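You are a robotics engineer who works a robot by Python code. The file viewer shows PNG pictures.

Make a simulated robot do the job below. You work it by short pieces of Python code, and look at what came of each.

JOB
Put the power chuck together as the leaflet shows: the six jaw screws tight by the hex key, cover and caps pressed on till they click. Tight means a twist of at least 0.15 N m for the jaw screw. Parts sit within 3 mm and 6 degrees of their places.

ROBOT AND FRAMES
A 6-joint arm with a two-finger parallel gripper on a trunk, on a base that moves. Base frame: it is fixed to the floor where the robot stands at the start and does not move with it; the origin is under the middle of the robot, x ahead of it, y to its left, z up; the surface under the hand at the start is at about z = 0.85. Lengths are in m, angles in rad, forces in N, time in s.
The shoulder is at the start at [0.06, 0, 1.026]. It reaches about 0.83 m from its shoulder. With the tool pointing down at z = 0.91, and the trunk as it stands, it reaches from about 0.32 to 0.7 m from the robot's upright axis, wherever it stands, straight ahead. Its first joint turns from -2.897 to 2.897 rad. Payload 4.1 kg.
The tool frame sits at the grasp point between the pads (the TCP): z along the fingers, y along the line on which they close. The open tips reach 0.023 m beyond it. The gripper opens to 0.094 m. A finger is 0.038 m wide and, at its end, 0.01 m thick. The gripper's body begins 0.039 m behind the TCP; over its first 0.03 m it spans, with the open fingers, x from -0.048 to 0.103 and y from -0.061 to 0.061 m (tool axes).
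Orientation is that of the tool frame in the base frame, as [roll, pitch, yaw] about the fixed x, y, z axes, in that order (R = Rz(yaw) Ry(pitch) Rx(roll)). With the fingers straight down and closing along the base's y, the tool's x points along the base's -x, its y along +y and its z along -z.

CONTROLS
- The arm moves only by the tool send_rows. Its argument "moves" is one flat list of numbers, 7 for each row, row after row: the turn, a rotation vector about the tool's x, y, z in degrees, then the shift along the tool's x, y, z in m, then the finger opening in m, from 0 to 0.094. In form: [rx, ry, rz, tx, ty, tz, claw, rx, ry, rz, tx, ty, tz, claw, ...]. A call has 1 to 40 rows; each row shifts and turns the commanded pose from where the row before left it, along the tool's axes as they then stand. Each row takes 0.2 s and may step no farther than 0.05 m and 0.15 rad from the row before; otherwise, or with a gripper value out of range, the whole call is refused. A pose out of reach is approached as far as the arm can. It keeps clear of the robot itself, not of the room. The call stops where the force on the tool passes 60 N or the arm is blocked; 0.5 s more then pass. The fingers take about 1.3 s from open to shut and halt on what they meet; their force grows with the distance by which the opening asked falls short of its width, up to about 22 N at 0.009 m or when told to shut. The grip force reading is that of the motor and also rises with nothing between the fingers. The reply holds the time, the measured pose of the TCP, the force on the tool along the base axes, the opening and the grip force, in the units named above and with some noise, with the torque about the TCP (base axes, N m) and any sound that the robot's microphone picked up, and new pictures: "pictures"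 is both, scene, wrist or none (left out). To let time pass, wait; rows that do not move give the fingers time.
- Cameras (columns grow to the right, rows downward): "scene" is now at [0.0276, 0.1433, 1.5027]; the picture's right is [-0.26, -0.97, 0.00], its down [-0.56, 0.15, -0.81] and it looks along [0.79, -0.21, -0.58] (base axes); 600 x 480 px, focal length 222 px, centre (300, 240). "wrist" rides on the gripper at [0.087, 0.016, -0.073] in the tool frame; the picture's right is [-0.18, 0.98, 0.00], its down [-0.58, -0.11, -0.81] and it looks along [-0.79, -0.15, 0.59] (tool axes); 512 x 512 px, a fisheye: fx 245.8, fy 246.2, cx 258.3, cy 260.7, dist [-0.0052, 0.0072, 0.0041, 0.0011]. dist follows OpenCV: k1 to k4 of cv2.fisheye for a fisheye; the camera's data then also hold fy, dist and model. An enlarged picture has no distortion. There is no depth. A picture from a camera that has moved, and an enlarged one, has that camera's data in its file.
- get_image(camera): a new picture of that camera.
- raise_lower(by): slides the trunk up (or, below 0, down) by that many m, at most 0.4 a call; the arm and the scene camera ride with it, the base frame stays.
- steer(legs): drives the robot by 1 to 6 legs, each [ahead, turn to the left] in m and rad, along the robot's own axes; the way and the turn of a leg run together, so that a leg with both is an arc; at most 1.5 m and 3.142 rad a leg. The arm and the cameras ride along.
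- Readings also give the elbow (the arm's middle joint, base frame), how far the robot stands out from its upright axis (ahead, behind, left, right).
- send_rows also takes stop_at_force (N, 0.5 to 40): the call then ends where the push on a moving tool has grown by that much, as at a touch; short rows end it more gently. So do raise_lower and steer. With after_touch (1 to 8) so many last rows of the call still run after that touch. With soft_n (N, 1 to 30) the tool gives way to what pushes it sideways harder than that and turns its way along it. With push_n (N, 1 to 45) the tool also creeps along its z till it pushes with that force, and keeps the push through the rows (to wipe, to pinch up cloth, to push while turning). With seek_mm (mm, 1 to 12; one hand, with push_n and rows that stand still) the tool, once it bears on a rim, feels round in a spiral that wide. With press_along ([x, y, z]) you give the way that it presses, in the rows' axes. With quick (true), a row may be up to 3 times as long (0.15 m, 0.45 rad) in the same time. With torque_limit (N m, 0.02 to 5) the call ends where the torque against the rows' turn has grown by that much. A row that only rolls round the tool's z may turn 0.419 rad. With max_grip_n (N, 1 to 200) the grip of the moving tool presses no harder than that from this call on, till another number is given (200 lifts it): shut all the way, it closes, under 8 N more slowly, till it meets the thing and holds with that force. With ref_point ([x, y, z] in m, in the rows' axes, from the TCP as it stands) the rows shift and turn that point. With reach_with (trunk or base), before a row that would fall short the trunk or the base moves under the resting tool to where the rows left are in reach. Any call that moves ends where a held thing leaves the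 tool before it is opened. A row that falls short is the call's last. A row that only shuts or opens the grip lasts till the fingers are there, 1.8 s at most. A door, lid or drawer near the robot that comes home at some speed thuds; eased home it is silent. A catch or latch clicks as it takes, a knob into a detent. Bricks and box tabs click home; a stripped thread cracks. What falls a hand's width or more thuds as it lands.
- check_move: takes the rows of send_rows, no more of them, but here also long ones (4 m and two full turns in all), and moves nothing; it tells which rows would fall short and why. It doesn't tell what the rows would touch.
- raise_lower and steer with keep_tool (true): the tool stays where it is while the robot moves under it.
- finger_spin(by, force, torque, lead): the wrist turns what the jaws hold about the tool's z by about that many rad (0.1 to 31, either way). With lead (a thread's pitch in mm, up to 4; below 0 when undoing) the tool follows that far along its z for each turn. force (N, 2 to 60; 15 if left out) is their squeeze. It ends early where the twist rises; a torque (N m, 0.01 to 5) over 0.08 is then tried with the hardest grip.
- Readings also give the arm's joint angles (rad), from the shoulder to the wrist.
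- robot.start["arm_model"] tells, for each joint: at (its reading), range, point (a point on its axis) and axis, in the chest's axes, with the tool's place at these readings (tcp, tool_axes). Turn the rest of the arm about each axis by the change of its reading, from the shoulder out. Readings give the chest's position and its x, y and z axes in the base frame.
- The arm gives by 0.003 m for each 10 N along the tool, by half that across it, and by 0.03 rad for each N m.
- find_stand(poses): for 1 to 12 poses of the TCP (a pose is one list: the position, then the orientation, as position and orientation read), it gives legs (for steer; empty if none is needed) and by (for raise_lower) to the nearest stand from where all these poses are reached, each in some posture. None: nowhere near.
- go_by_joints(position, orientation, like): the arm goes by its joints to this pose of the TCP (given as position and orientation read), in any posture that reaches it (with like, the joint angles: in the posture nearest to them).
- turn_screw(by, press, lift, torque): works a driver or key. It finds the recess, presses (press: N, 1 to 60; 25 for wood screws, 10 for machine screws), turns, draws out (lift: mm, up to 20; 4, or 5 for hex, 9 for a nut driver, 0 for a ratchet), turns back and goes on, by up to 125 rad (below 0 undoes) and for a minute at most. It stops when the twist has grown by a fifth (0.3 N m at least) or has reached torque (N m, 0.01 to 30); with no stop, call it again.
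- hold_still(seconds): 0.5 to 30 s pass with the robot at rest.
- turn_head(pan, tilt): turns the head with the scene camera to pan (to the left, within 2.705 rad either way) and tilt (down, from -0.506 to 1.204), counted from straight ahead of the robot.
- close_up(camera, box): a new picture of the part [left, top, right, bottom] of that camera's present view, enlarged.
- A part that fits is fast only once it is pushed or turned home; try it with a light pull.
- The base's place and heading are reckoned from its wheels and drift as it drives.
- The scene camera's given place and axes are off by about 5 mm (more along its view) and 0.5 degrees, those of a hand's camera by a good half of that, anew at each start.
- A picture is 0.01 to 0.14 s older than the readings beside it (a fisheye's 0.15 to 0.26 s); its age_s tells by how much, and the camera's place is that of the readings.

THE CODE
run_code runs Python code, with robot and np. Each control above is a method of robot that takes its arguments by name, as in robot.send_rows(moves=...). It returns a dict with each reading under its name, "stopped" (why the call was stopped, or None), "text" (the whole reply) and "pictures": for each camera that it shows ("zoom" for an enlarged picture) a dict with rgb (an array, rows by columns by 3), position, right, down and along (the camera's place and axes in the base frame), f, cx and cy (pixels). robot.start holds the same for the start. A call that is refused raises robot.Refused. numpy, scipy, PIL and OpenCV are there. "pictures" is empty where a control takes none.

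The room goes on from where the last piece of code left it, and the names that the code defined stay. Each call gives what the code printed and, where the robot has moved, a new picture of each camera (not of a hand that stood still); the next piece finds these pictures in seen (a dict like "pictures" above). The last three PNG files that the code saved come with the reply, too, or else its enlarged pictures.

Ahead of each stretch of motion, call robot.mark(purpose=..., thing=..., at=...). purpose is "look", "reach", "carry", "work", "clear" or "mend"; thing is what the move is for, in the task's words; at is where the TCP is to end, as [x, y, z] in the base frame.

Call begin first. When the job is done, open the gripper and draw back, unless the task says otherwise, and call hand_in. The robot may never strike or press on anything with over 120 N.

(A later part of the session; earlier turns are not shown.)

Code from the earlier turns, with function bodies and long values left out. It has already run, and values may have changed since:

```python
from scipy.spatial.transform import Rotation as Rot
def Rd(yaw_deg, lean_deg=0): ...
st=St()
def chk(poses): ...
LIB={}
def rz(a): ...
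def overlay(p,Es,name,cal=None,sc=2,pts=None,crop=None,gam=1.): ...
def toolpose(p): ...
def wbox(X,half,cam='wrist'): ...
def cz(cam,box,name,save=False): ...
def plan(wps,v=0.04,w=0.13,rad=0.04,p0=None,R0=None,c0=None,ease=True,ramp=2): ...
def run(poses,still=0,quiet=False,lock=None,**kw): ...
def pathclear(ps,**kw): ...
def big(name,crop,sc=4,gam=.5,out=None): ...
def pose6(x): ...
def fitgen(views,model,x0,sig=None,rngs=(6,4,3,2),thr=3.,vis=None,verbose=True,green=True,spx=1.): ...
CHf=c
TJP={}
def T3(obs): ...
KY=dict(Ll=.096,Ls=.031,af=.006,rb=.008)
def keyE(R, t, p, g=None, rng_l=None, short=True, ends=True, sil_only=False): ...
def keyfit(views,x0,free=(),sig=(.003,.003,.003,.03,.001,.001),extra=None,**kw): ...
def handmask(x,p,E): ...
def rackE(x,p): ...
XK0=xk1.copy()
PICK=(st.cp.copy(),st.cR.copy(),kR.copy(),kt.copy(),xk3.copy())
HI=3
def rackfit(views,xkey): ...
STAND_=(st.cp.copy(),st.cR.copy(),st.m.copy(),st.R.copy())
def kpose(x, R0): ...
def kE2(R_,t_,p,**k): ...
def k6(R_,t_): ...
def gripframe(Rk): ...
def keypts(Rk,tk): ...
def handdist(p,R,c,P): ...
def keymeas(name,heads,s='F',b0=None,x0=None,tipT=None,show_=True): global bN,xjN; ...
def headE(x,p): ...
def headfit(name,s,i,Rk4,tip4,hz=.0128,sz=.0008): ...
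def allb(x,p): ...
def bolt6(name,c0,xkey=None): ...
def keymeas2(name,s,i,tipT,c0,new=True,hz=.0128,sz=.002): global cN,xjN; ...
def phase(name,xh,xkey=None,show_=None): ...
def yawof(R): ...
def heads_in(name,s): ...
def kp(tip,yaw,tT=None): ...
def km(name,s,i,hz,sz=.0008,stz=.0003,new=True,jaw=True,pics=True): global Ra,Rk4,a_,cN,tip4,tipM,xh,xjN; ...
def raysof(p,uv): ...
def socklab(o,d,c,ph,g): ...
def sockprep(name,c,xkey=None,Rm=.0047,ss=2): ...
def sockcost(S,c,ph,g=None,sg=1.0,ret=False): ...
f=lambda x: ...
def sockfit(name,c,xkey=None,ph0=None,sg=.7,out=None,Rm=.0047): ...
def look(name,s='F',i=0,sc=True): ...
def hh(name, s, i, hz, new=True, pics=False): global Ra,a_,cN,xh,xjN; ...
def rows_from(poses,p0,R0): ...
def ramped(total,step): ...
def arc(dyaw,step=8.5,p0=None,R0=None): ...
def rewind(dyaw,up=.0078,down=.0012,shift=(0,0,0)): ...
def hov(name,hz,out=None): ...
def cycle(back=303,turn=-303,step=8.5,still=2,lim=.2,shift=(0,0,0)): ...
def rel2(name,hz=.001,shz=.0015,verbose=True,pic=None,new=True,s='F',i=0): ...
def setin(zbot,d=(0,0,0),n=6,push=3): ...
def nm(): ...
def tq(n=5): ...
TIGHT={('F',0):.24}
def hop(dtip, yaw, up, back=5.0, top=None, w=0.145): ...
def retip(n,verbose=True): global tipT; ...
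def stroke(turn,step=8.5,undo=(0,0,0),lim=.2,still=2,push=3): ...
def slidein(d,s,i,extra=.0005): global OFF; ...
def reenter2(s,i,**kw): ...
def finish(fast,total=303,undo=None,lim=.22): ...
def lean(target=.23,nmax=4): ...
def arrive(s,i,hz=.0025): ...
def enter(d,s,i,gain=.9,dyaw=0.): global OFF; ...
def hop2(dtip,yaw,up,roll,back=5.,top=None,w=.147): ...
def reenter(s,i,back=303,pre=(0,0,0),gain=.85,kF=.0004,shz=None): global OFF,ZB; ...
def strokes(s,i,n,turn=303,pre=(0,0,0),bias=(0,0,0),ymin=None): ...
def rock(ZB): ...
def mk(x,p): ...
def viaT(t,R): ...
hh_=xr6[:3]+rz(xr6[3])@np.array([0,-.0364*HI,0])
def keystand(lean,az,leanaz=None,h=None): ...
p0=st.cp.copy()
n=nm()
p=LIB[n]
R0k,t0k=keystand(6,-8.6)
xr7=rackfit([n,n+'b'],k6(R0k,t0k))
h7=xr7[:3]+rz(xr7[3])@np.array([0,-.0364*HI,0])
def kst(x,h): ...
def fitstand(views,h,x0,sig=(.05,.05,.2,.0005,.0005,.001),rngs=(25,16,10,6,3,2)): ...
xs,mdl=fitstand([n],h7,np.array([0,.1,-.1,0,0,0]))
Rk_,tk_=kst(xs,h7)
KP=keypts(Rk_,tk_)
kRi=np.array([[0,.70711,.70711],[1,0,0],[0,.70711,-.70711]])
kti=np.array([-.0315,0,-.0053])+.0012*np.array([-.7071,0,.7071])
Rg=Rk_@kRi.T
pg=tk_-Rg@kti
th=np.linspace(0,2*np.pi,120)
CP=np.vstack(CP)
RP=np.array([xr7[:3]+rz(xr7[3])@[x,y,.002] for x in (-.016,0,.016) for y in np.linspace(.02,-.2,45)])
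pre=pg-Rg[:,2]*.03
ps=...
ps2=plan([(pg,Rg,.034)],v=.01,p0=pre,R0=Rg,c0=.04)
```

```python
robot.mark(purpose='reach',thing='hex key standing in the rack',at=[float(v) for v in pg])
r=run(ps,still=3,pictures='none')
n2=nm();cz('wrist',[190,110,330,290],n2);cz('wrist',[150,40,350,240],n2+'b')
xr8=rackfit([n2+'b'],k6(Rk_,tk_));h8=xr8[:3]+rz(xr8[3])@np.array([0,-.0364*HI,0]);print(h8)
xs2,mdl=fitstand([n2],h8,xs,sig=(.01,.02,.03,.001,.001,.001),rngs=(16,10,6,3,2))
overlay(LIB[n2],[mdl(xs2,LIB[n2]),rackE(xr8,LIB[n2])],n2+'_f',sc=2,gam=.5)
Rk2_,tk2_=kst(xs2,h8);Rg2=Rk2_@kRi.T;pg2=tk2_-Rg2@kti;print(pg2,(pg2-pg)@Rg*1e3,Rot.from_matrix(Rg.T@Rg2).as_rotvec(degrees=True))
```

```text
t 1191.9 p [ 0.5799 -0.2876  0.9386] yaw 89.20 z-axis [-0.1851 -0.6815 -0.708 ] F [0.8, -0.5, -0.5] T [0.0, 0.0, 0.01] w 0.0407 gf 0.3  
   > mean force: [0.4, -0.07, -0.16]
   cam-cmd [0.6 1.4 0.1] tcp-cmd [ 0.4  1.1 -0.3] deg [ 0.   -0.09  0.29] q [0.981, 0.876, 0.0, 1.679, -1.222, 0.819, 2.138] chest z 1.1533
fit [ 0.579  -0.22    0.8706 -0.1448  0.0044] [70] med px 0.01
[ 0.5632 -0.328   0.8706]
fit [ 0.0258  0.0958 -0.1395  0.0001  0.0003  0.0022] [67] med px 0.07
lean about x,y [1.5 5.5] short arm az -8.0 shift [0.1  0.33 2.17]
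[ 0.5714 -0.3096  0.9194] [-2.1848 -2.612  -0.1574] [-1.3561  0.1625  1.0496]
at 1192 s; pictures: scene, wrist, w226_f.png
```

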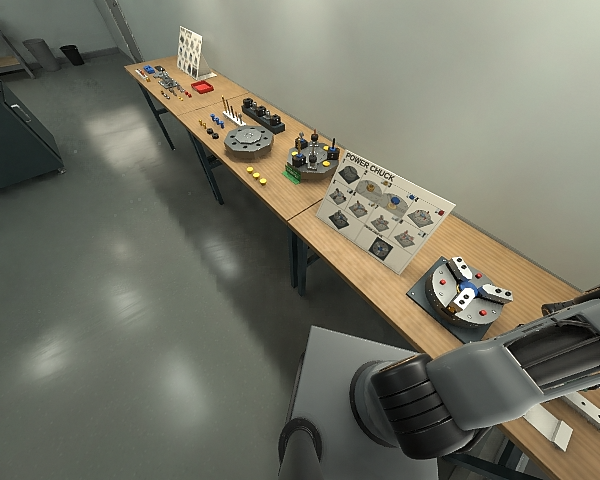

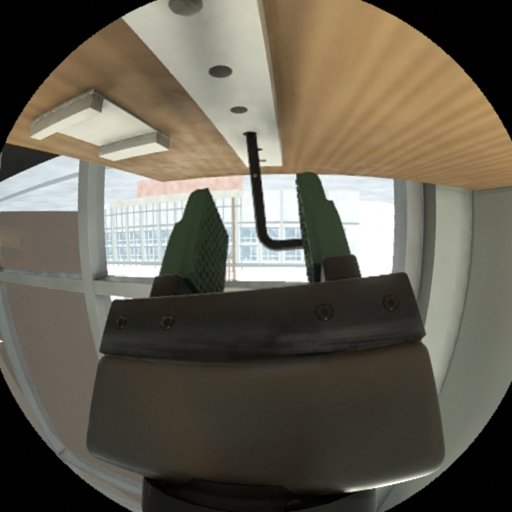

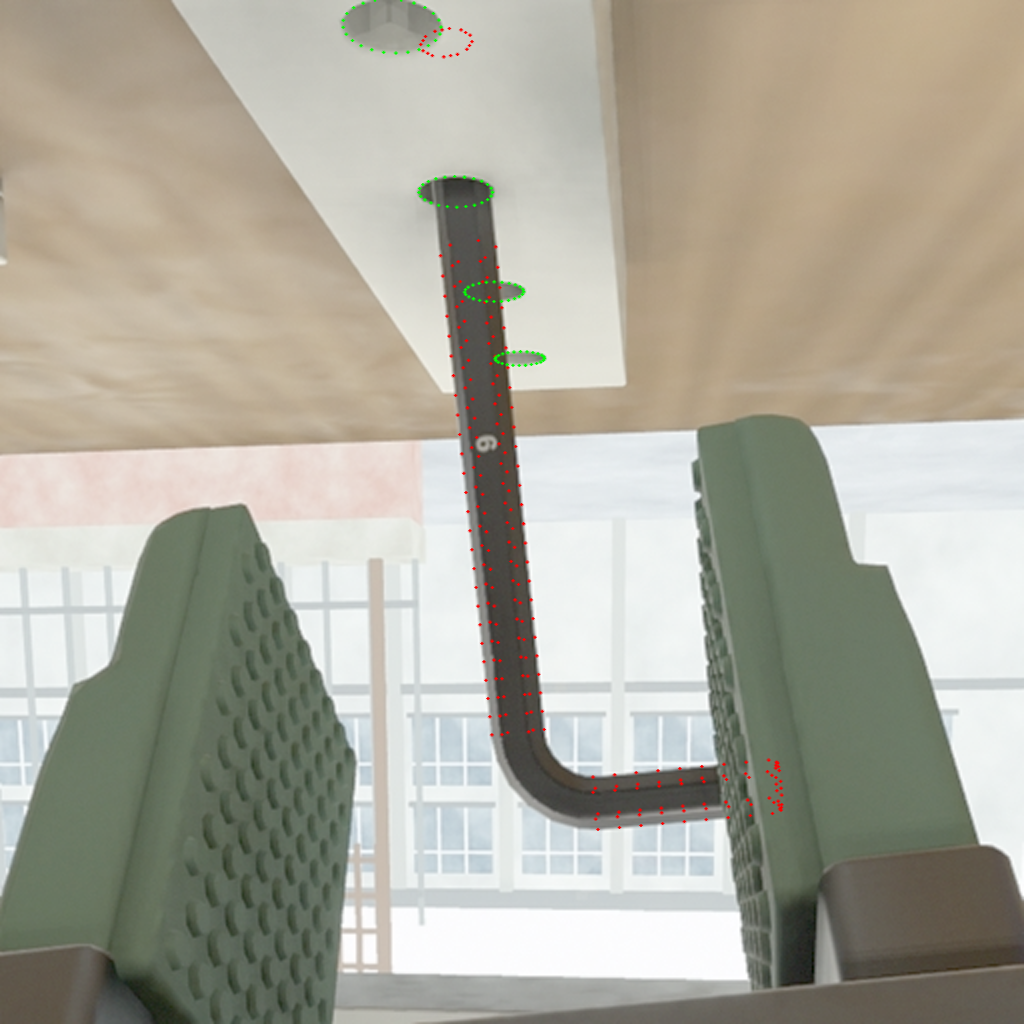

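```python
ps=plan([(pg2,Rg2,.03)],v=.01)
print([int(1e3*handdist(p,R,c,keypts(Rk2_,tk2_))) for p,R,c in ps])
robot.mark(purpose='reach',thing='hex key standing in the rack',at=[float(v) for v in pg2])
r=run(ps+[(pg2,Rg2,0.)],still=2,max_grip_n=200,pictures='none')
n3=nm();cz('wrist',[190,110,330,290],n3);p=LIB[n3]
xs3,mdl=fitstand([n3],h8,xs2,sig=(.01,.03,.03,.001,.001,.001),rngs=(10,6,3,2))
overlay(p,[mdl(xs3,p),rackE(xr8,p)],n3+'_f',sc=2,gam=.5)
a,R=toolpose(p);Rk3,tk3=kst(xs3,h8);kRn=R.T@Rk3;ktn=(tk3-a)@R;print(kRn,ktn*1e3)
```

```text
[16, 15, 14, 14, 13, 13]
t 1194.8 p [ 0.5716 -0.3098  0.9192] yaw 87.70 z-axis [-0.1686 -0.683  -0.7107] F [0.2, -0.1, 0.6] T [-0.03, 0.05, -0.03] w 0.0064 gf 21.7  
   > mean force: [-0.84, 0.04, -0.06]
   cam-cmd [ 1.1 -1.1 -1.1] tcp-cmd [-0.1  0.  -0.2] deg [-0.08  0.18  0.  ] q [1.035, 0.929, 0.0, 1.651, -1.292, 0.766, 2.183] chest z 1.1533
fit [ 0.0256  0.0806 -0.1402 -0.0003  0.0005  0.0022] [17] med px 0.33
lean about x,y [1.5 4.6] short arm az -8.0 shift [-0.34  0.49  2.21]
[[-0.013   0.7097  0.7044]
 [ 0.9998  0.0179  0.0003]
 [-0.0124  0.7043 -0.7098]] [-32.4008  -1.9701  -4.5649]
at 1195 s; pictures: scene, wrist, w227_f.png
```

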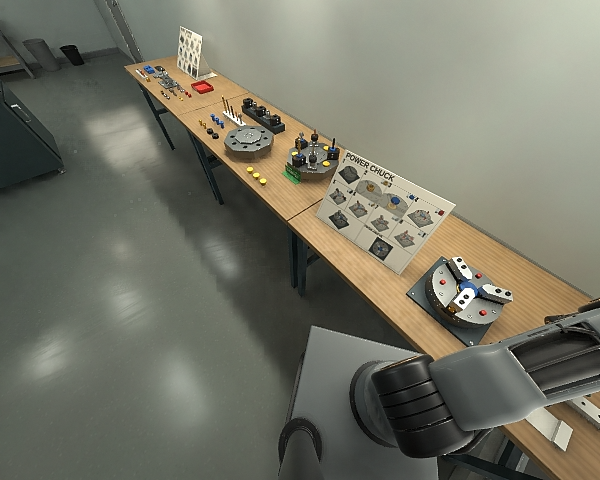

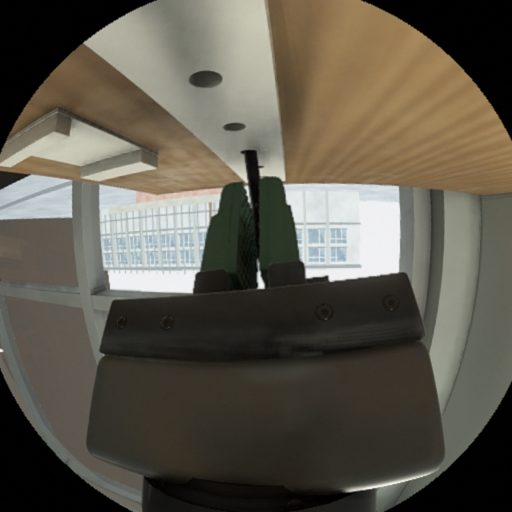

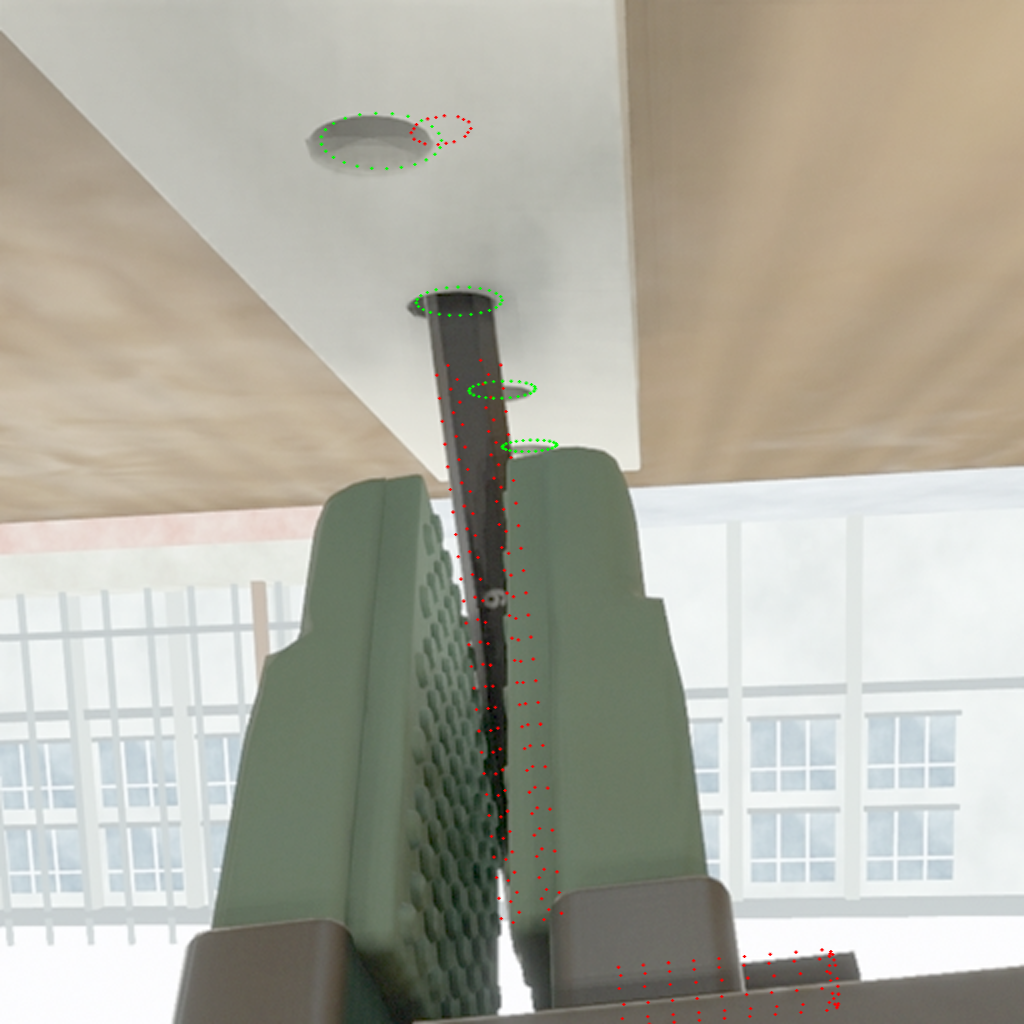

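```python
Rk0=rz(XK0[3]);Rl=Rk0@kRi.T;pl=XK0[:3]-Rl@kti;print(pl,PICK[0])
up=-(st.cR@kRi)[:,1]
p0,R0=st.cp.copy(),st.cR.copy();Rm=R0@Rot.from_rotvec(.5*Rot.from_matrix(R0.T@Rl).as_rotvec()).as_matrix()
ps=[(p0+up*u,R0,0.) for u in (.003,.009,.018)]
ps+=plan([(p0+up*.036,R0,0.),(np.array([.505,-.309,.968]),Rm,0.),(pl+[0,0,.035],Rl,0.),(pl+[0,0,.012],Rl,0.)],v=.014,w=.11,rad=.015,p0=ps[-1][0],R0=R0,c0=0.)
print(len(ps));chk(ps);pathclear(ps)
print('key low point',[int(1e3*(keypts(R@kRi,p+R@kti)[:,2].min())) for p,R,c in ps]);print('rack',[int(1e3*handdist(p,R,c,RP)) for p,R,c in ps])
robot.mark(purpose='carry',thing='hex key back to its holder',at=[float(v) for v in pl])
r=run(ps,still=3,pictures='none')
n4=nm();cz('wrist',[190,110,330,290],n4);p=LIB[n4];a,R=toolpose(p)
overlay(p,[kE2(R@kRi,a+R@kti,p),kE2(Rk0,XK0[:3],p)],n4+'_f',sc=2,gam=.5)
```

```text
[ 0.44   -0.3076  0.8858] [ 0.4407 -0.3079  0.8847]
23
every row is in reach
min clearance (0.326, 'fore') ik err 0.0 end q [1.62 1.13 0.   1.29 0.4  1.43 0.37]
key low point [857, 863, 871, 876, 883, 888, 890, 891, 893, 896, 900, 903, 905, 905, 903, 901, 901, 900, 900, 898, 890, 882, 878]
rack [14, 20, 29, 33, 40, 51, 55, 57, 59, 62, 67, 72, 75, 74, 73, 74, 77, 75, 68, 61, 57, 53, 51]
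t 1200.1 p [ 0.44   -0.3079  0.898 ] yaw 81.33 z-axis [ 0.1052  0.701  -0.7054] F [0.9, 0.8, -0.6] T [0.01, -0.01, -0.01] w 0.0064 gf 21.8  
   > mean force: [-0.18, -0.2, -0.47]
   cam-cmd [-0.1 -1.   0.3] tcp-cmd [ 0.5 -0.2  0.4] deg [ 0.15  0.04 -0.05] q [1.614, 1.134, 0.0, 1.285, 0.403, 1.433, 0.375] chest z 1.1533
at 1200 s; pictures: scene, wrist, w228_f.png
```

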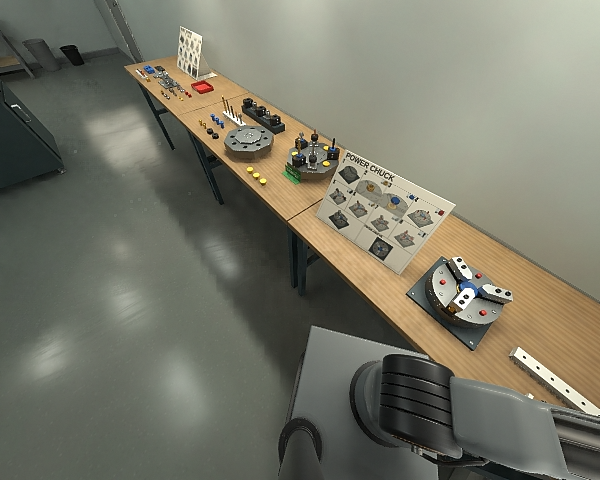

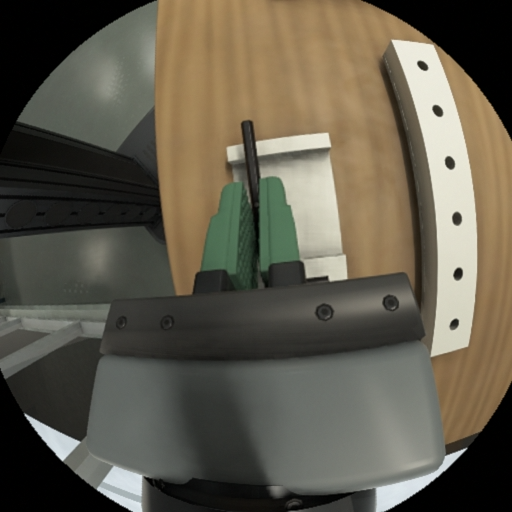

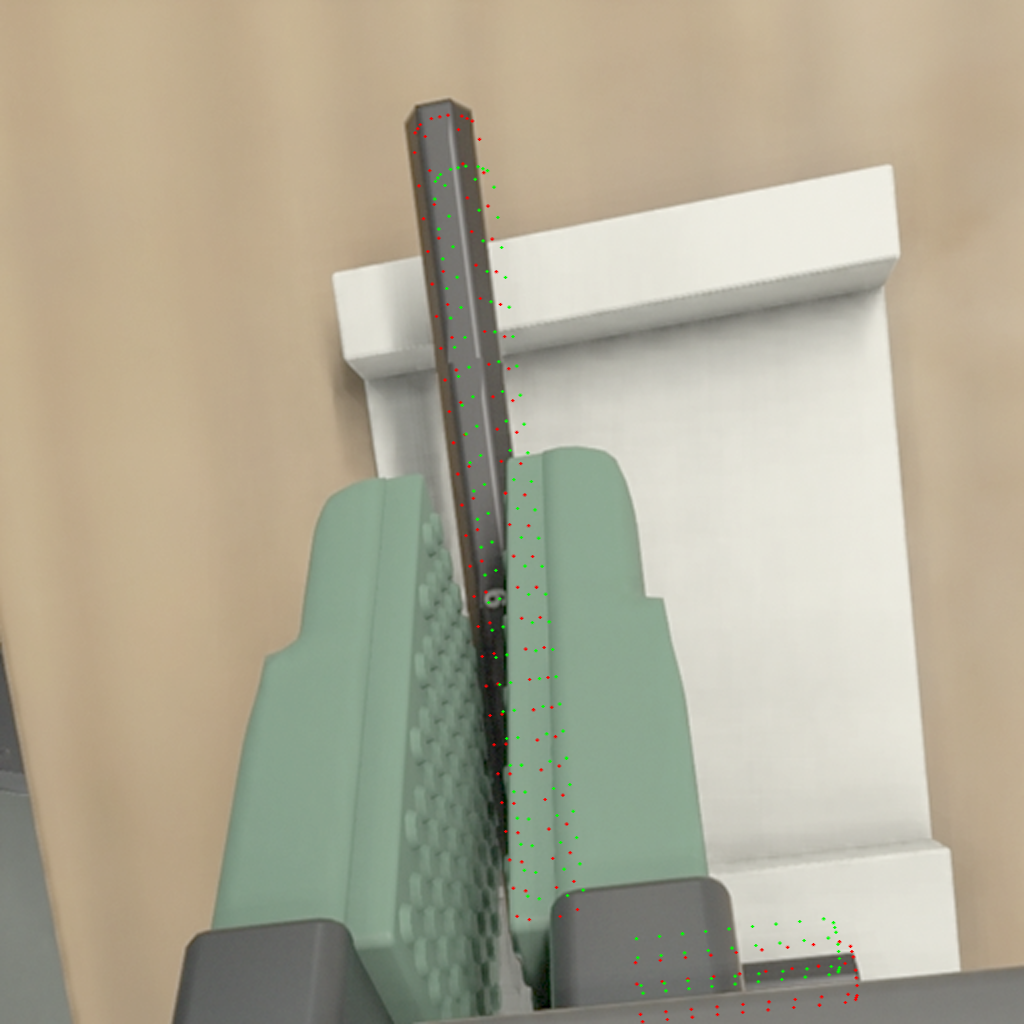

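```python
ps=plan([(pl+[.0005,-.0005,-.004],Rl,0.)],v=.0025)
r=run(ps,still=0,stop_at_force=2.5,pictures='none')
print((st.m-pl)*1e3)
n5=nm();cz('wrist',[190,110,330,290],n5);p=LIB[n5];a,R=toolpose(p)
overlay(p,[kE2(Rk0,XK0[:3],p)],n5+'_f',sc=2,gam=.5)
```

```text
t 1202.1 p [ 0.4405 -0.3081  0.8818] yaw 81.40 z-axis [ 0.1045  0.7018 -0.7047] F [1.0, 0.7, 0.6] T [-0.02, -0.02, -0.04] w 0.0064 gf 21.9  
   cam-cmd [ 0.7 -0.9  0.1] tcp-cmd [ 0.1  0.5 -0.1] deg [0.2  0.04 0.01] q [1.614, 1.176, 0.0, 1.258, 0.403, 1.421, 0.368] chest z 1.1533
[ 0.9256 -0.6951 -4.0103]
at 1202 s; pictures: scene, wrist, w229_f.png
```

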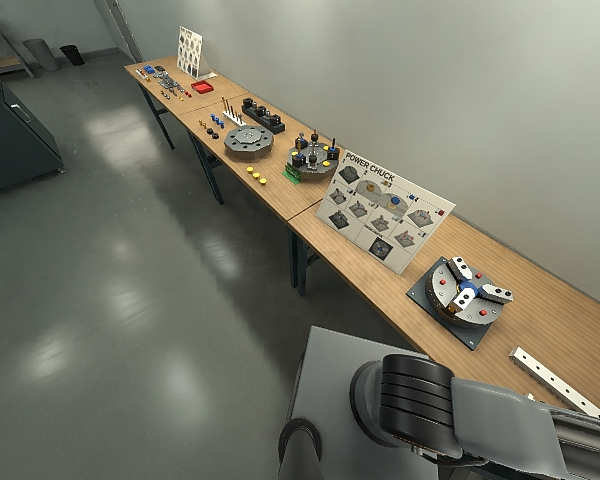

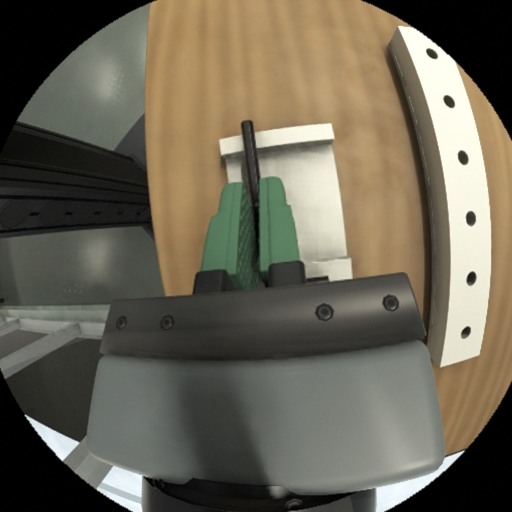

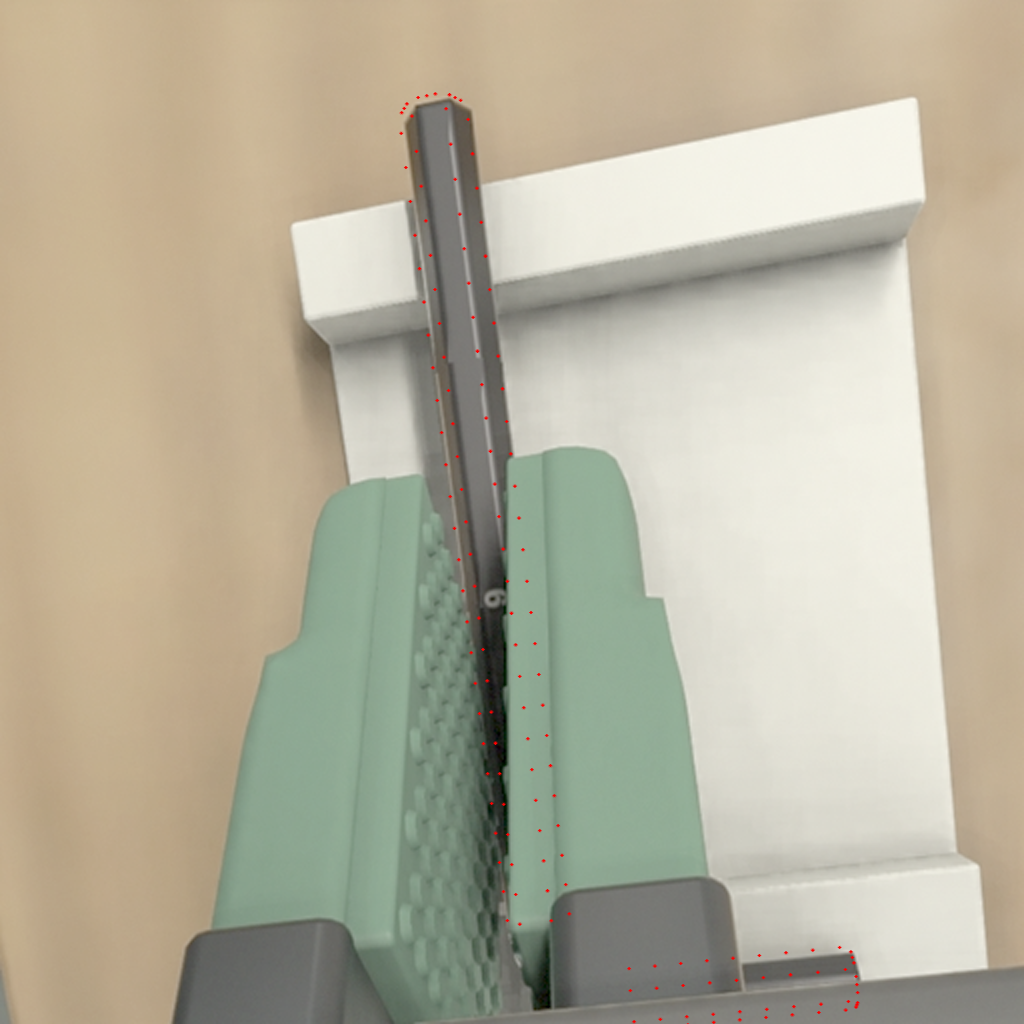

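```python
p0,R0=st.cp.copy(),st.cR.copy()
ps=[(p0,R0,.028)]+plan([(p0+[-.001,-.008,.025],R0,.032),(p0+[0,-.02,.13],Rd(81.4,25),.06)],v=.02,w=.1,rad=.015,c0=.028)
print([int(1e3*handdist(p,R,c,keypts(Rk0,XK0[:3]))) for p,R,c in ps]);chk(ps)
robot.mark(purpose='clear',thing='hex key, laid back on its holder',at=[float(v) for v in ps[-1][0]])
r=run(ps,still=3,pictures='none')
n6=nm();cz('wrist',wbox(XK0[:3]+[.015,.04,0],60),n6);p=LIB[n6]
xk9,_=keyfit([n6],XK0,sig=(.004,.004,.0003,.05,.001,.001),rngs=(20,12,6,3),thr=2,sil_only=True,extra=handmask)
print('key vs start',(xk9-XK0)[:3]*1e3,np.degrees(xk9[3]-XK0[3]))
overlay(p,[kE2(Rk0,XK0[:3],p)],n6+'_f',sc=2,gam=.6)
m=nm();cz('scene',wbox(np.r_[CHf[:2],.93],52,'scene'),m+'s');big(m+'s',[0,0,600,480],sc=2,gam=.7,out=m+'_s')
```

```text
[10, 13, 15, 27, 43, 60, 78, 97, 110, 116]
every row is in reach
t 1206.0 p [ 0.4402 -0.3279  1.0118] yaw 81.17 z-axis [ 0.0657  0.4175 -0.9063] F [0.8, -0.6, 0.2] T [-0.01, -0.03, 0.01] w 0.0597 gf 0.1  
   > mean force: [-0.01, -0.08, 0.11]
   cam-cmd [-0.9  0.6 -0.2] tcp-cmd [-0.4  0.4  0.3] deg [-0.   -0.04 -0.25] q [1.58, 0.749, 0.0, 1.504, 0.262, 1.262, 0.492] chest z 1.1533
fit [ 0.4372 -0.3354  0.8664 -0.1486  0.0001 -0.    ] [87] med px 0.47
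key vs start [ 1.0789 -2.0215  0.3155] 0.036614324091414484
at 1206 s; pictures: scene, wrist, w230_f.png, w231_s.png
```

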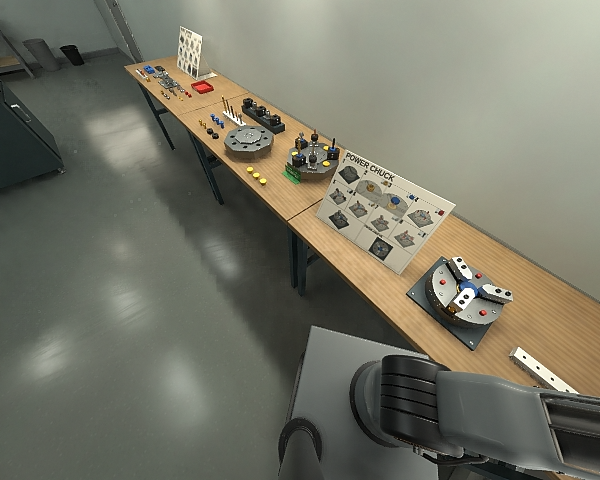

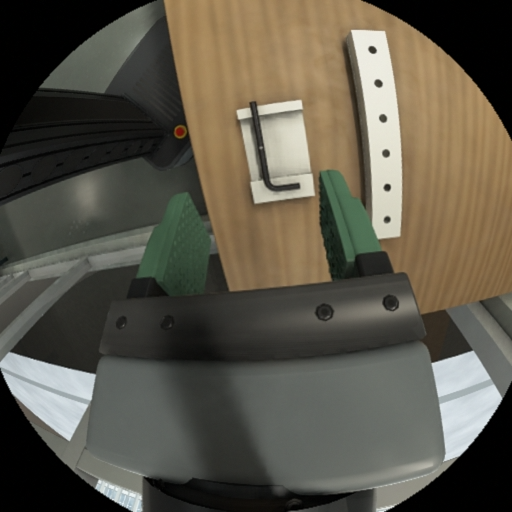

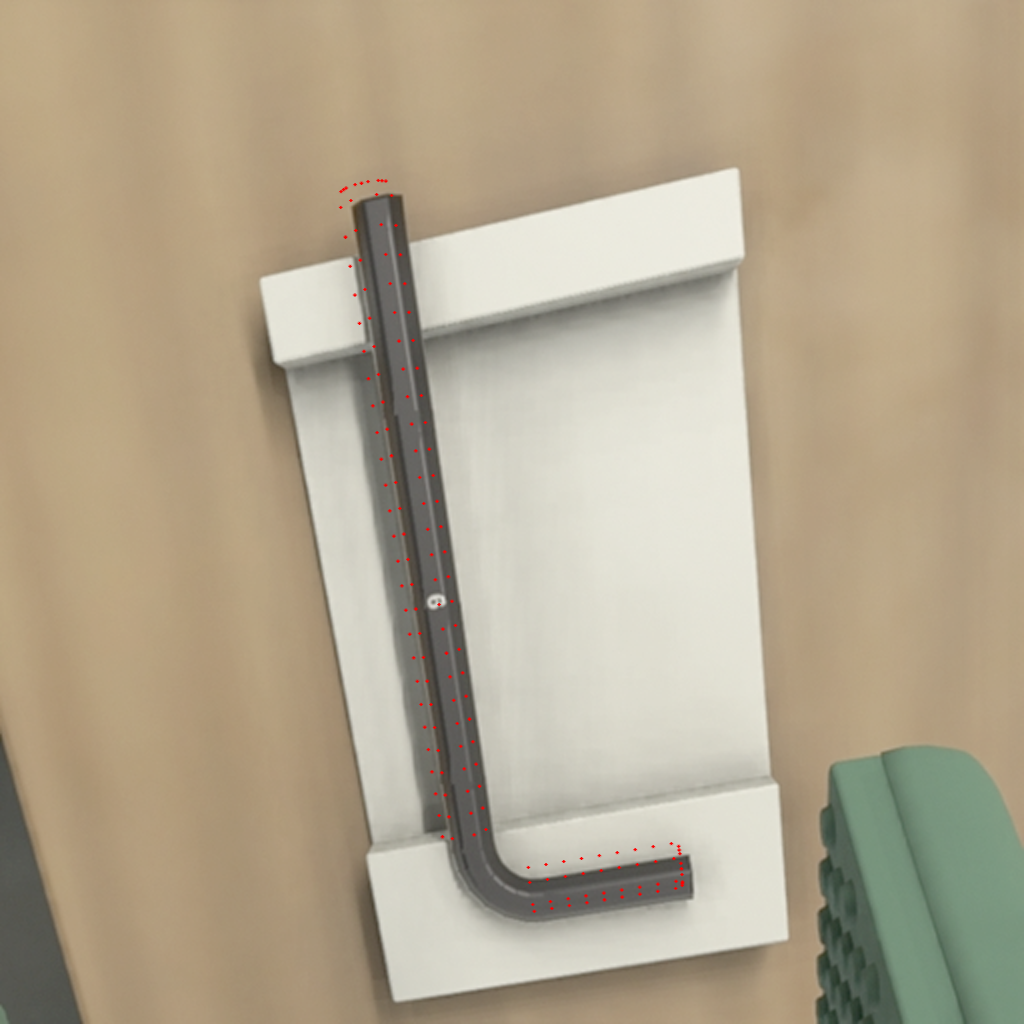

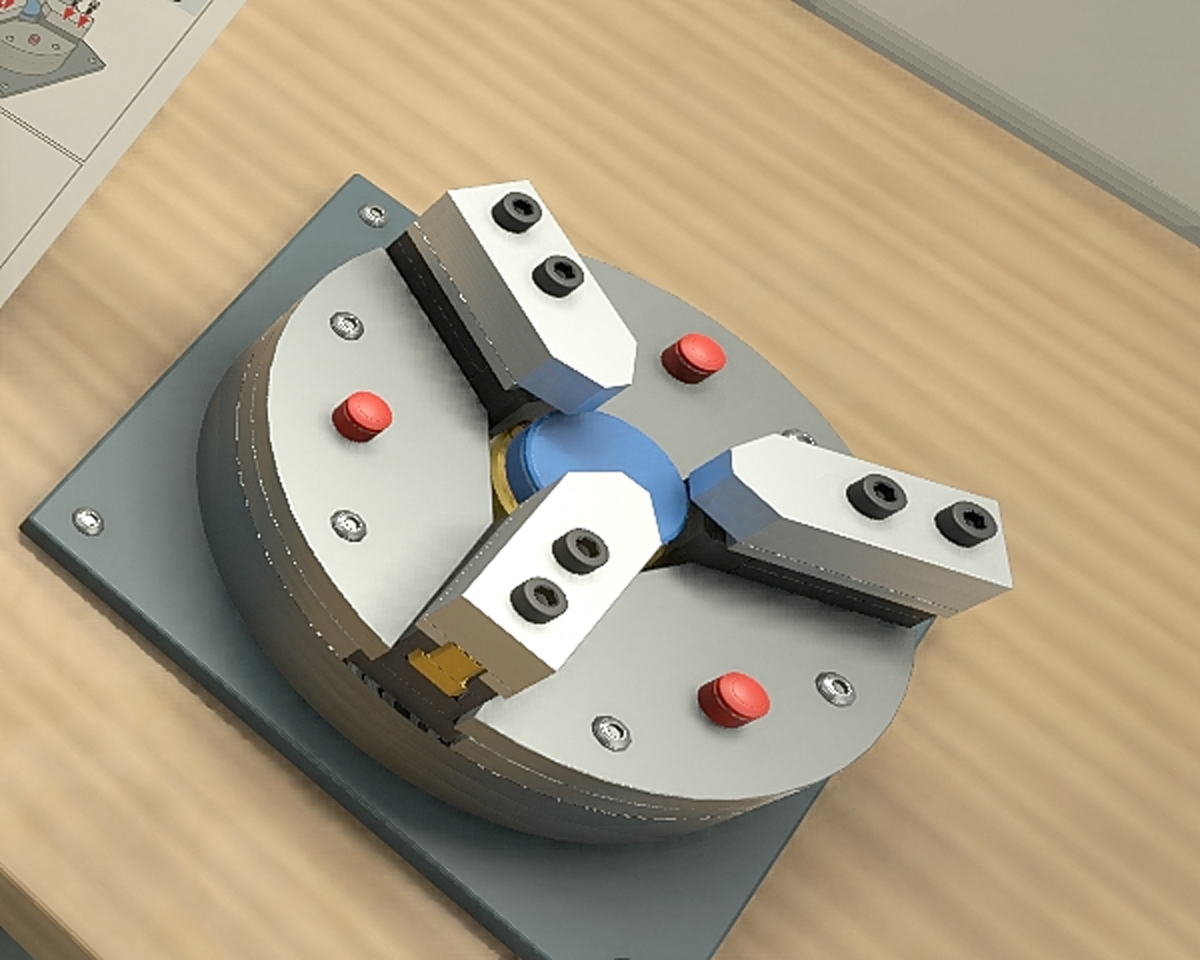

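```python
cz('scene',[310,140,470,280],'leaf_end');big('leaf_end',[0,0,600,480],sc=2,gam=.9,out='leaf_end')
cz('scene',[364,232,400,266],'leaf_end2');big('leaf_end2',[0,0,600,480],sc=2,gam=.9,out='leaf_end2')
print(TIGHT)
```

```text
{('F', 0): 0.24, ('F', 1): 0.25, ('L', 1): 0.23, ('L', 0): 0.24, ('R', 1): 0.27, ('R', 0): 0.23}
at 1206 s; pictures: leaf_end.png, leaf_end2.png
```

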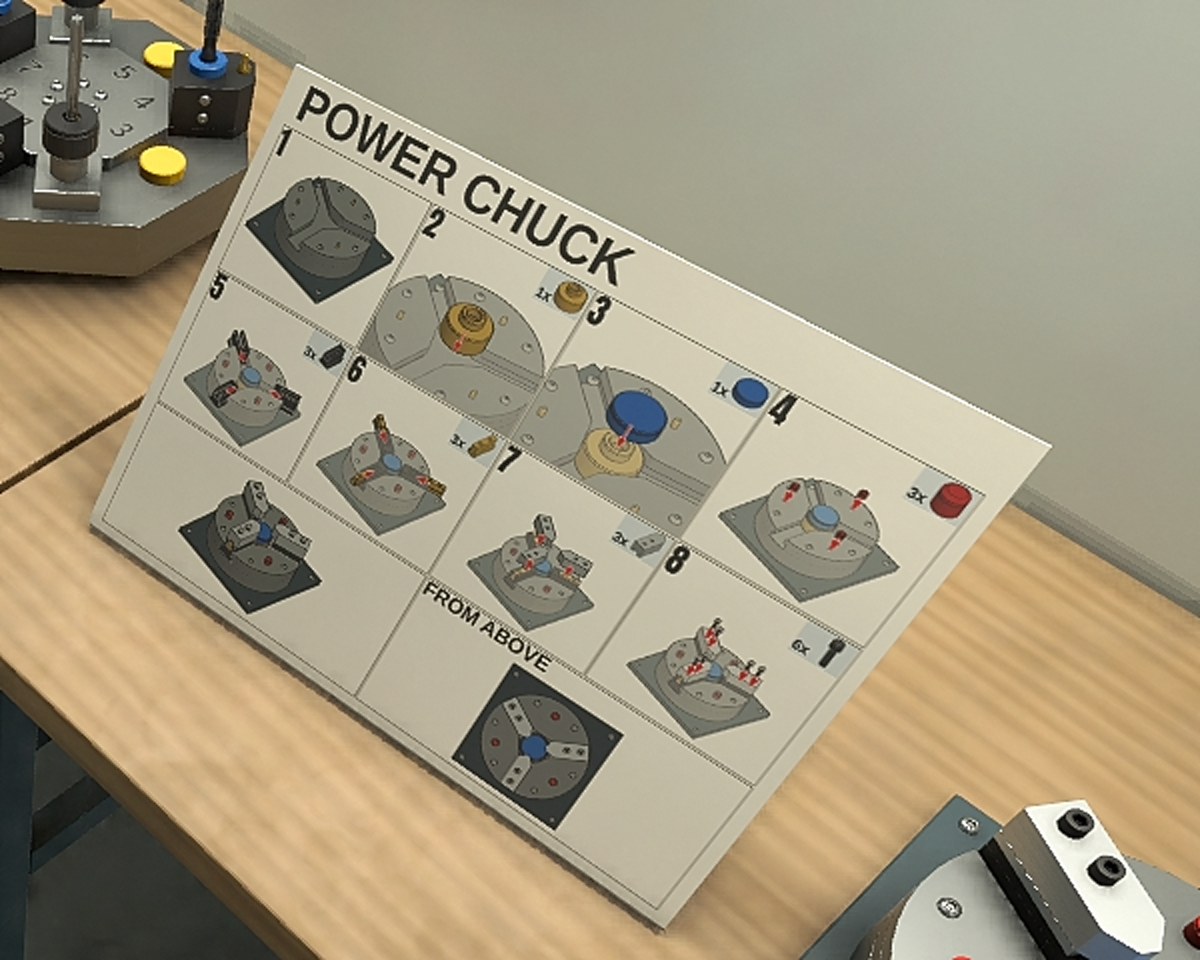

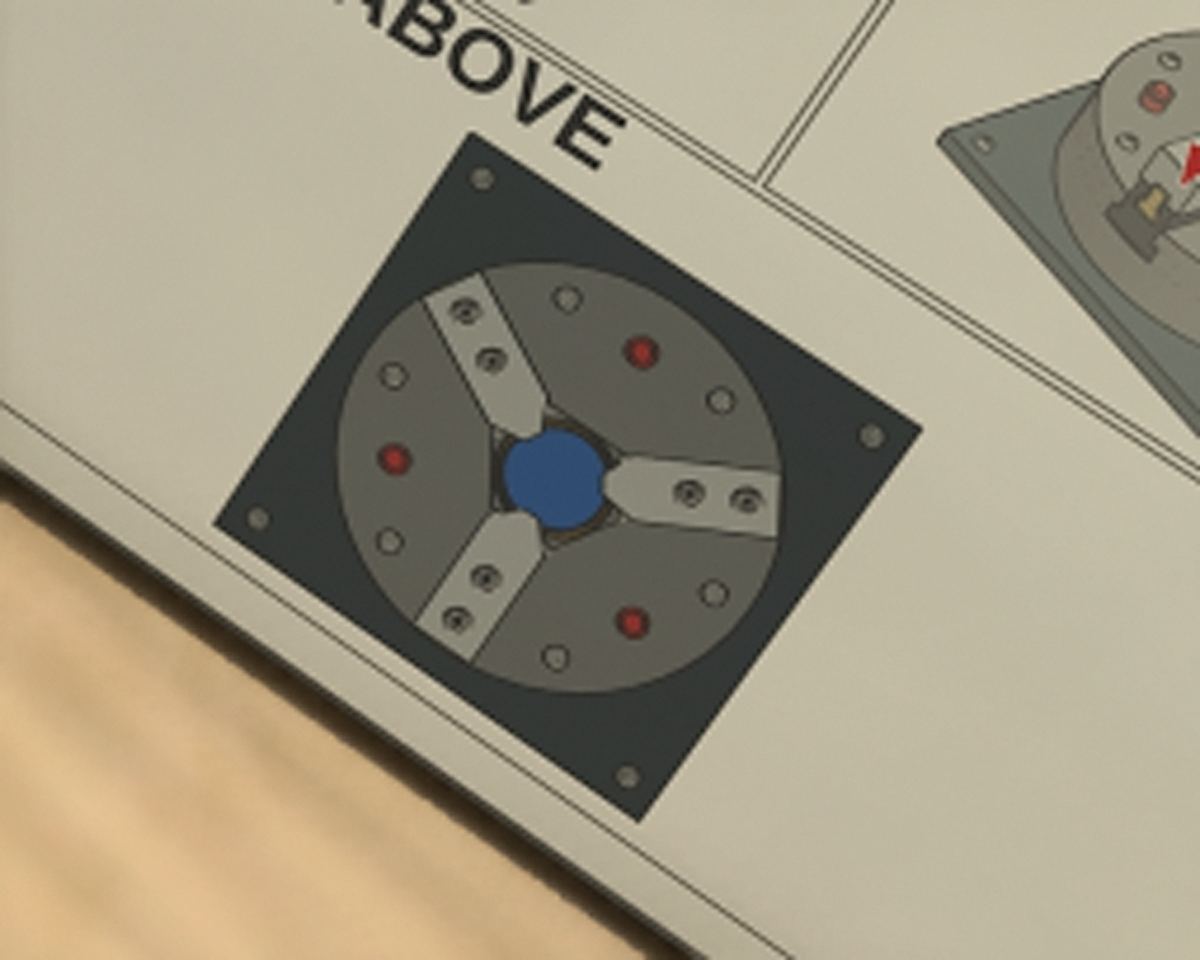

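Request:
hand_in()

```text
Handed in.
```

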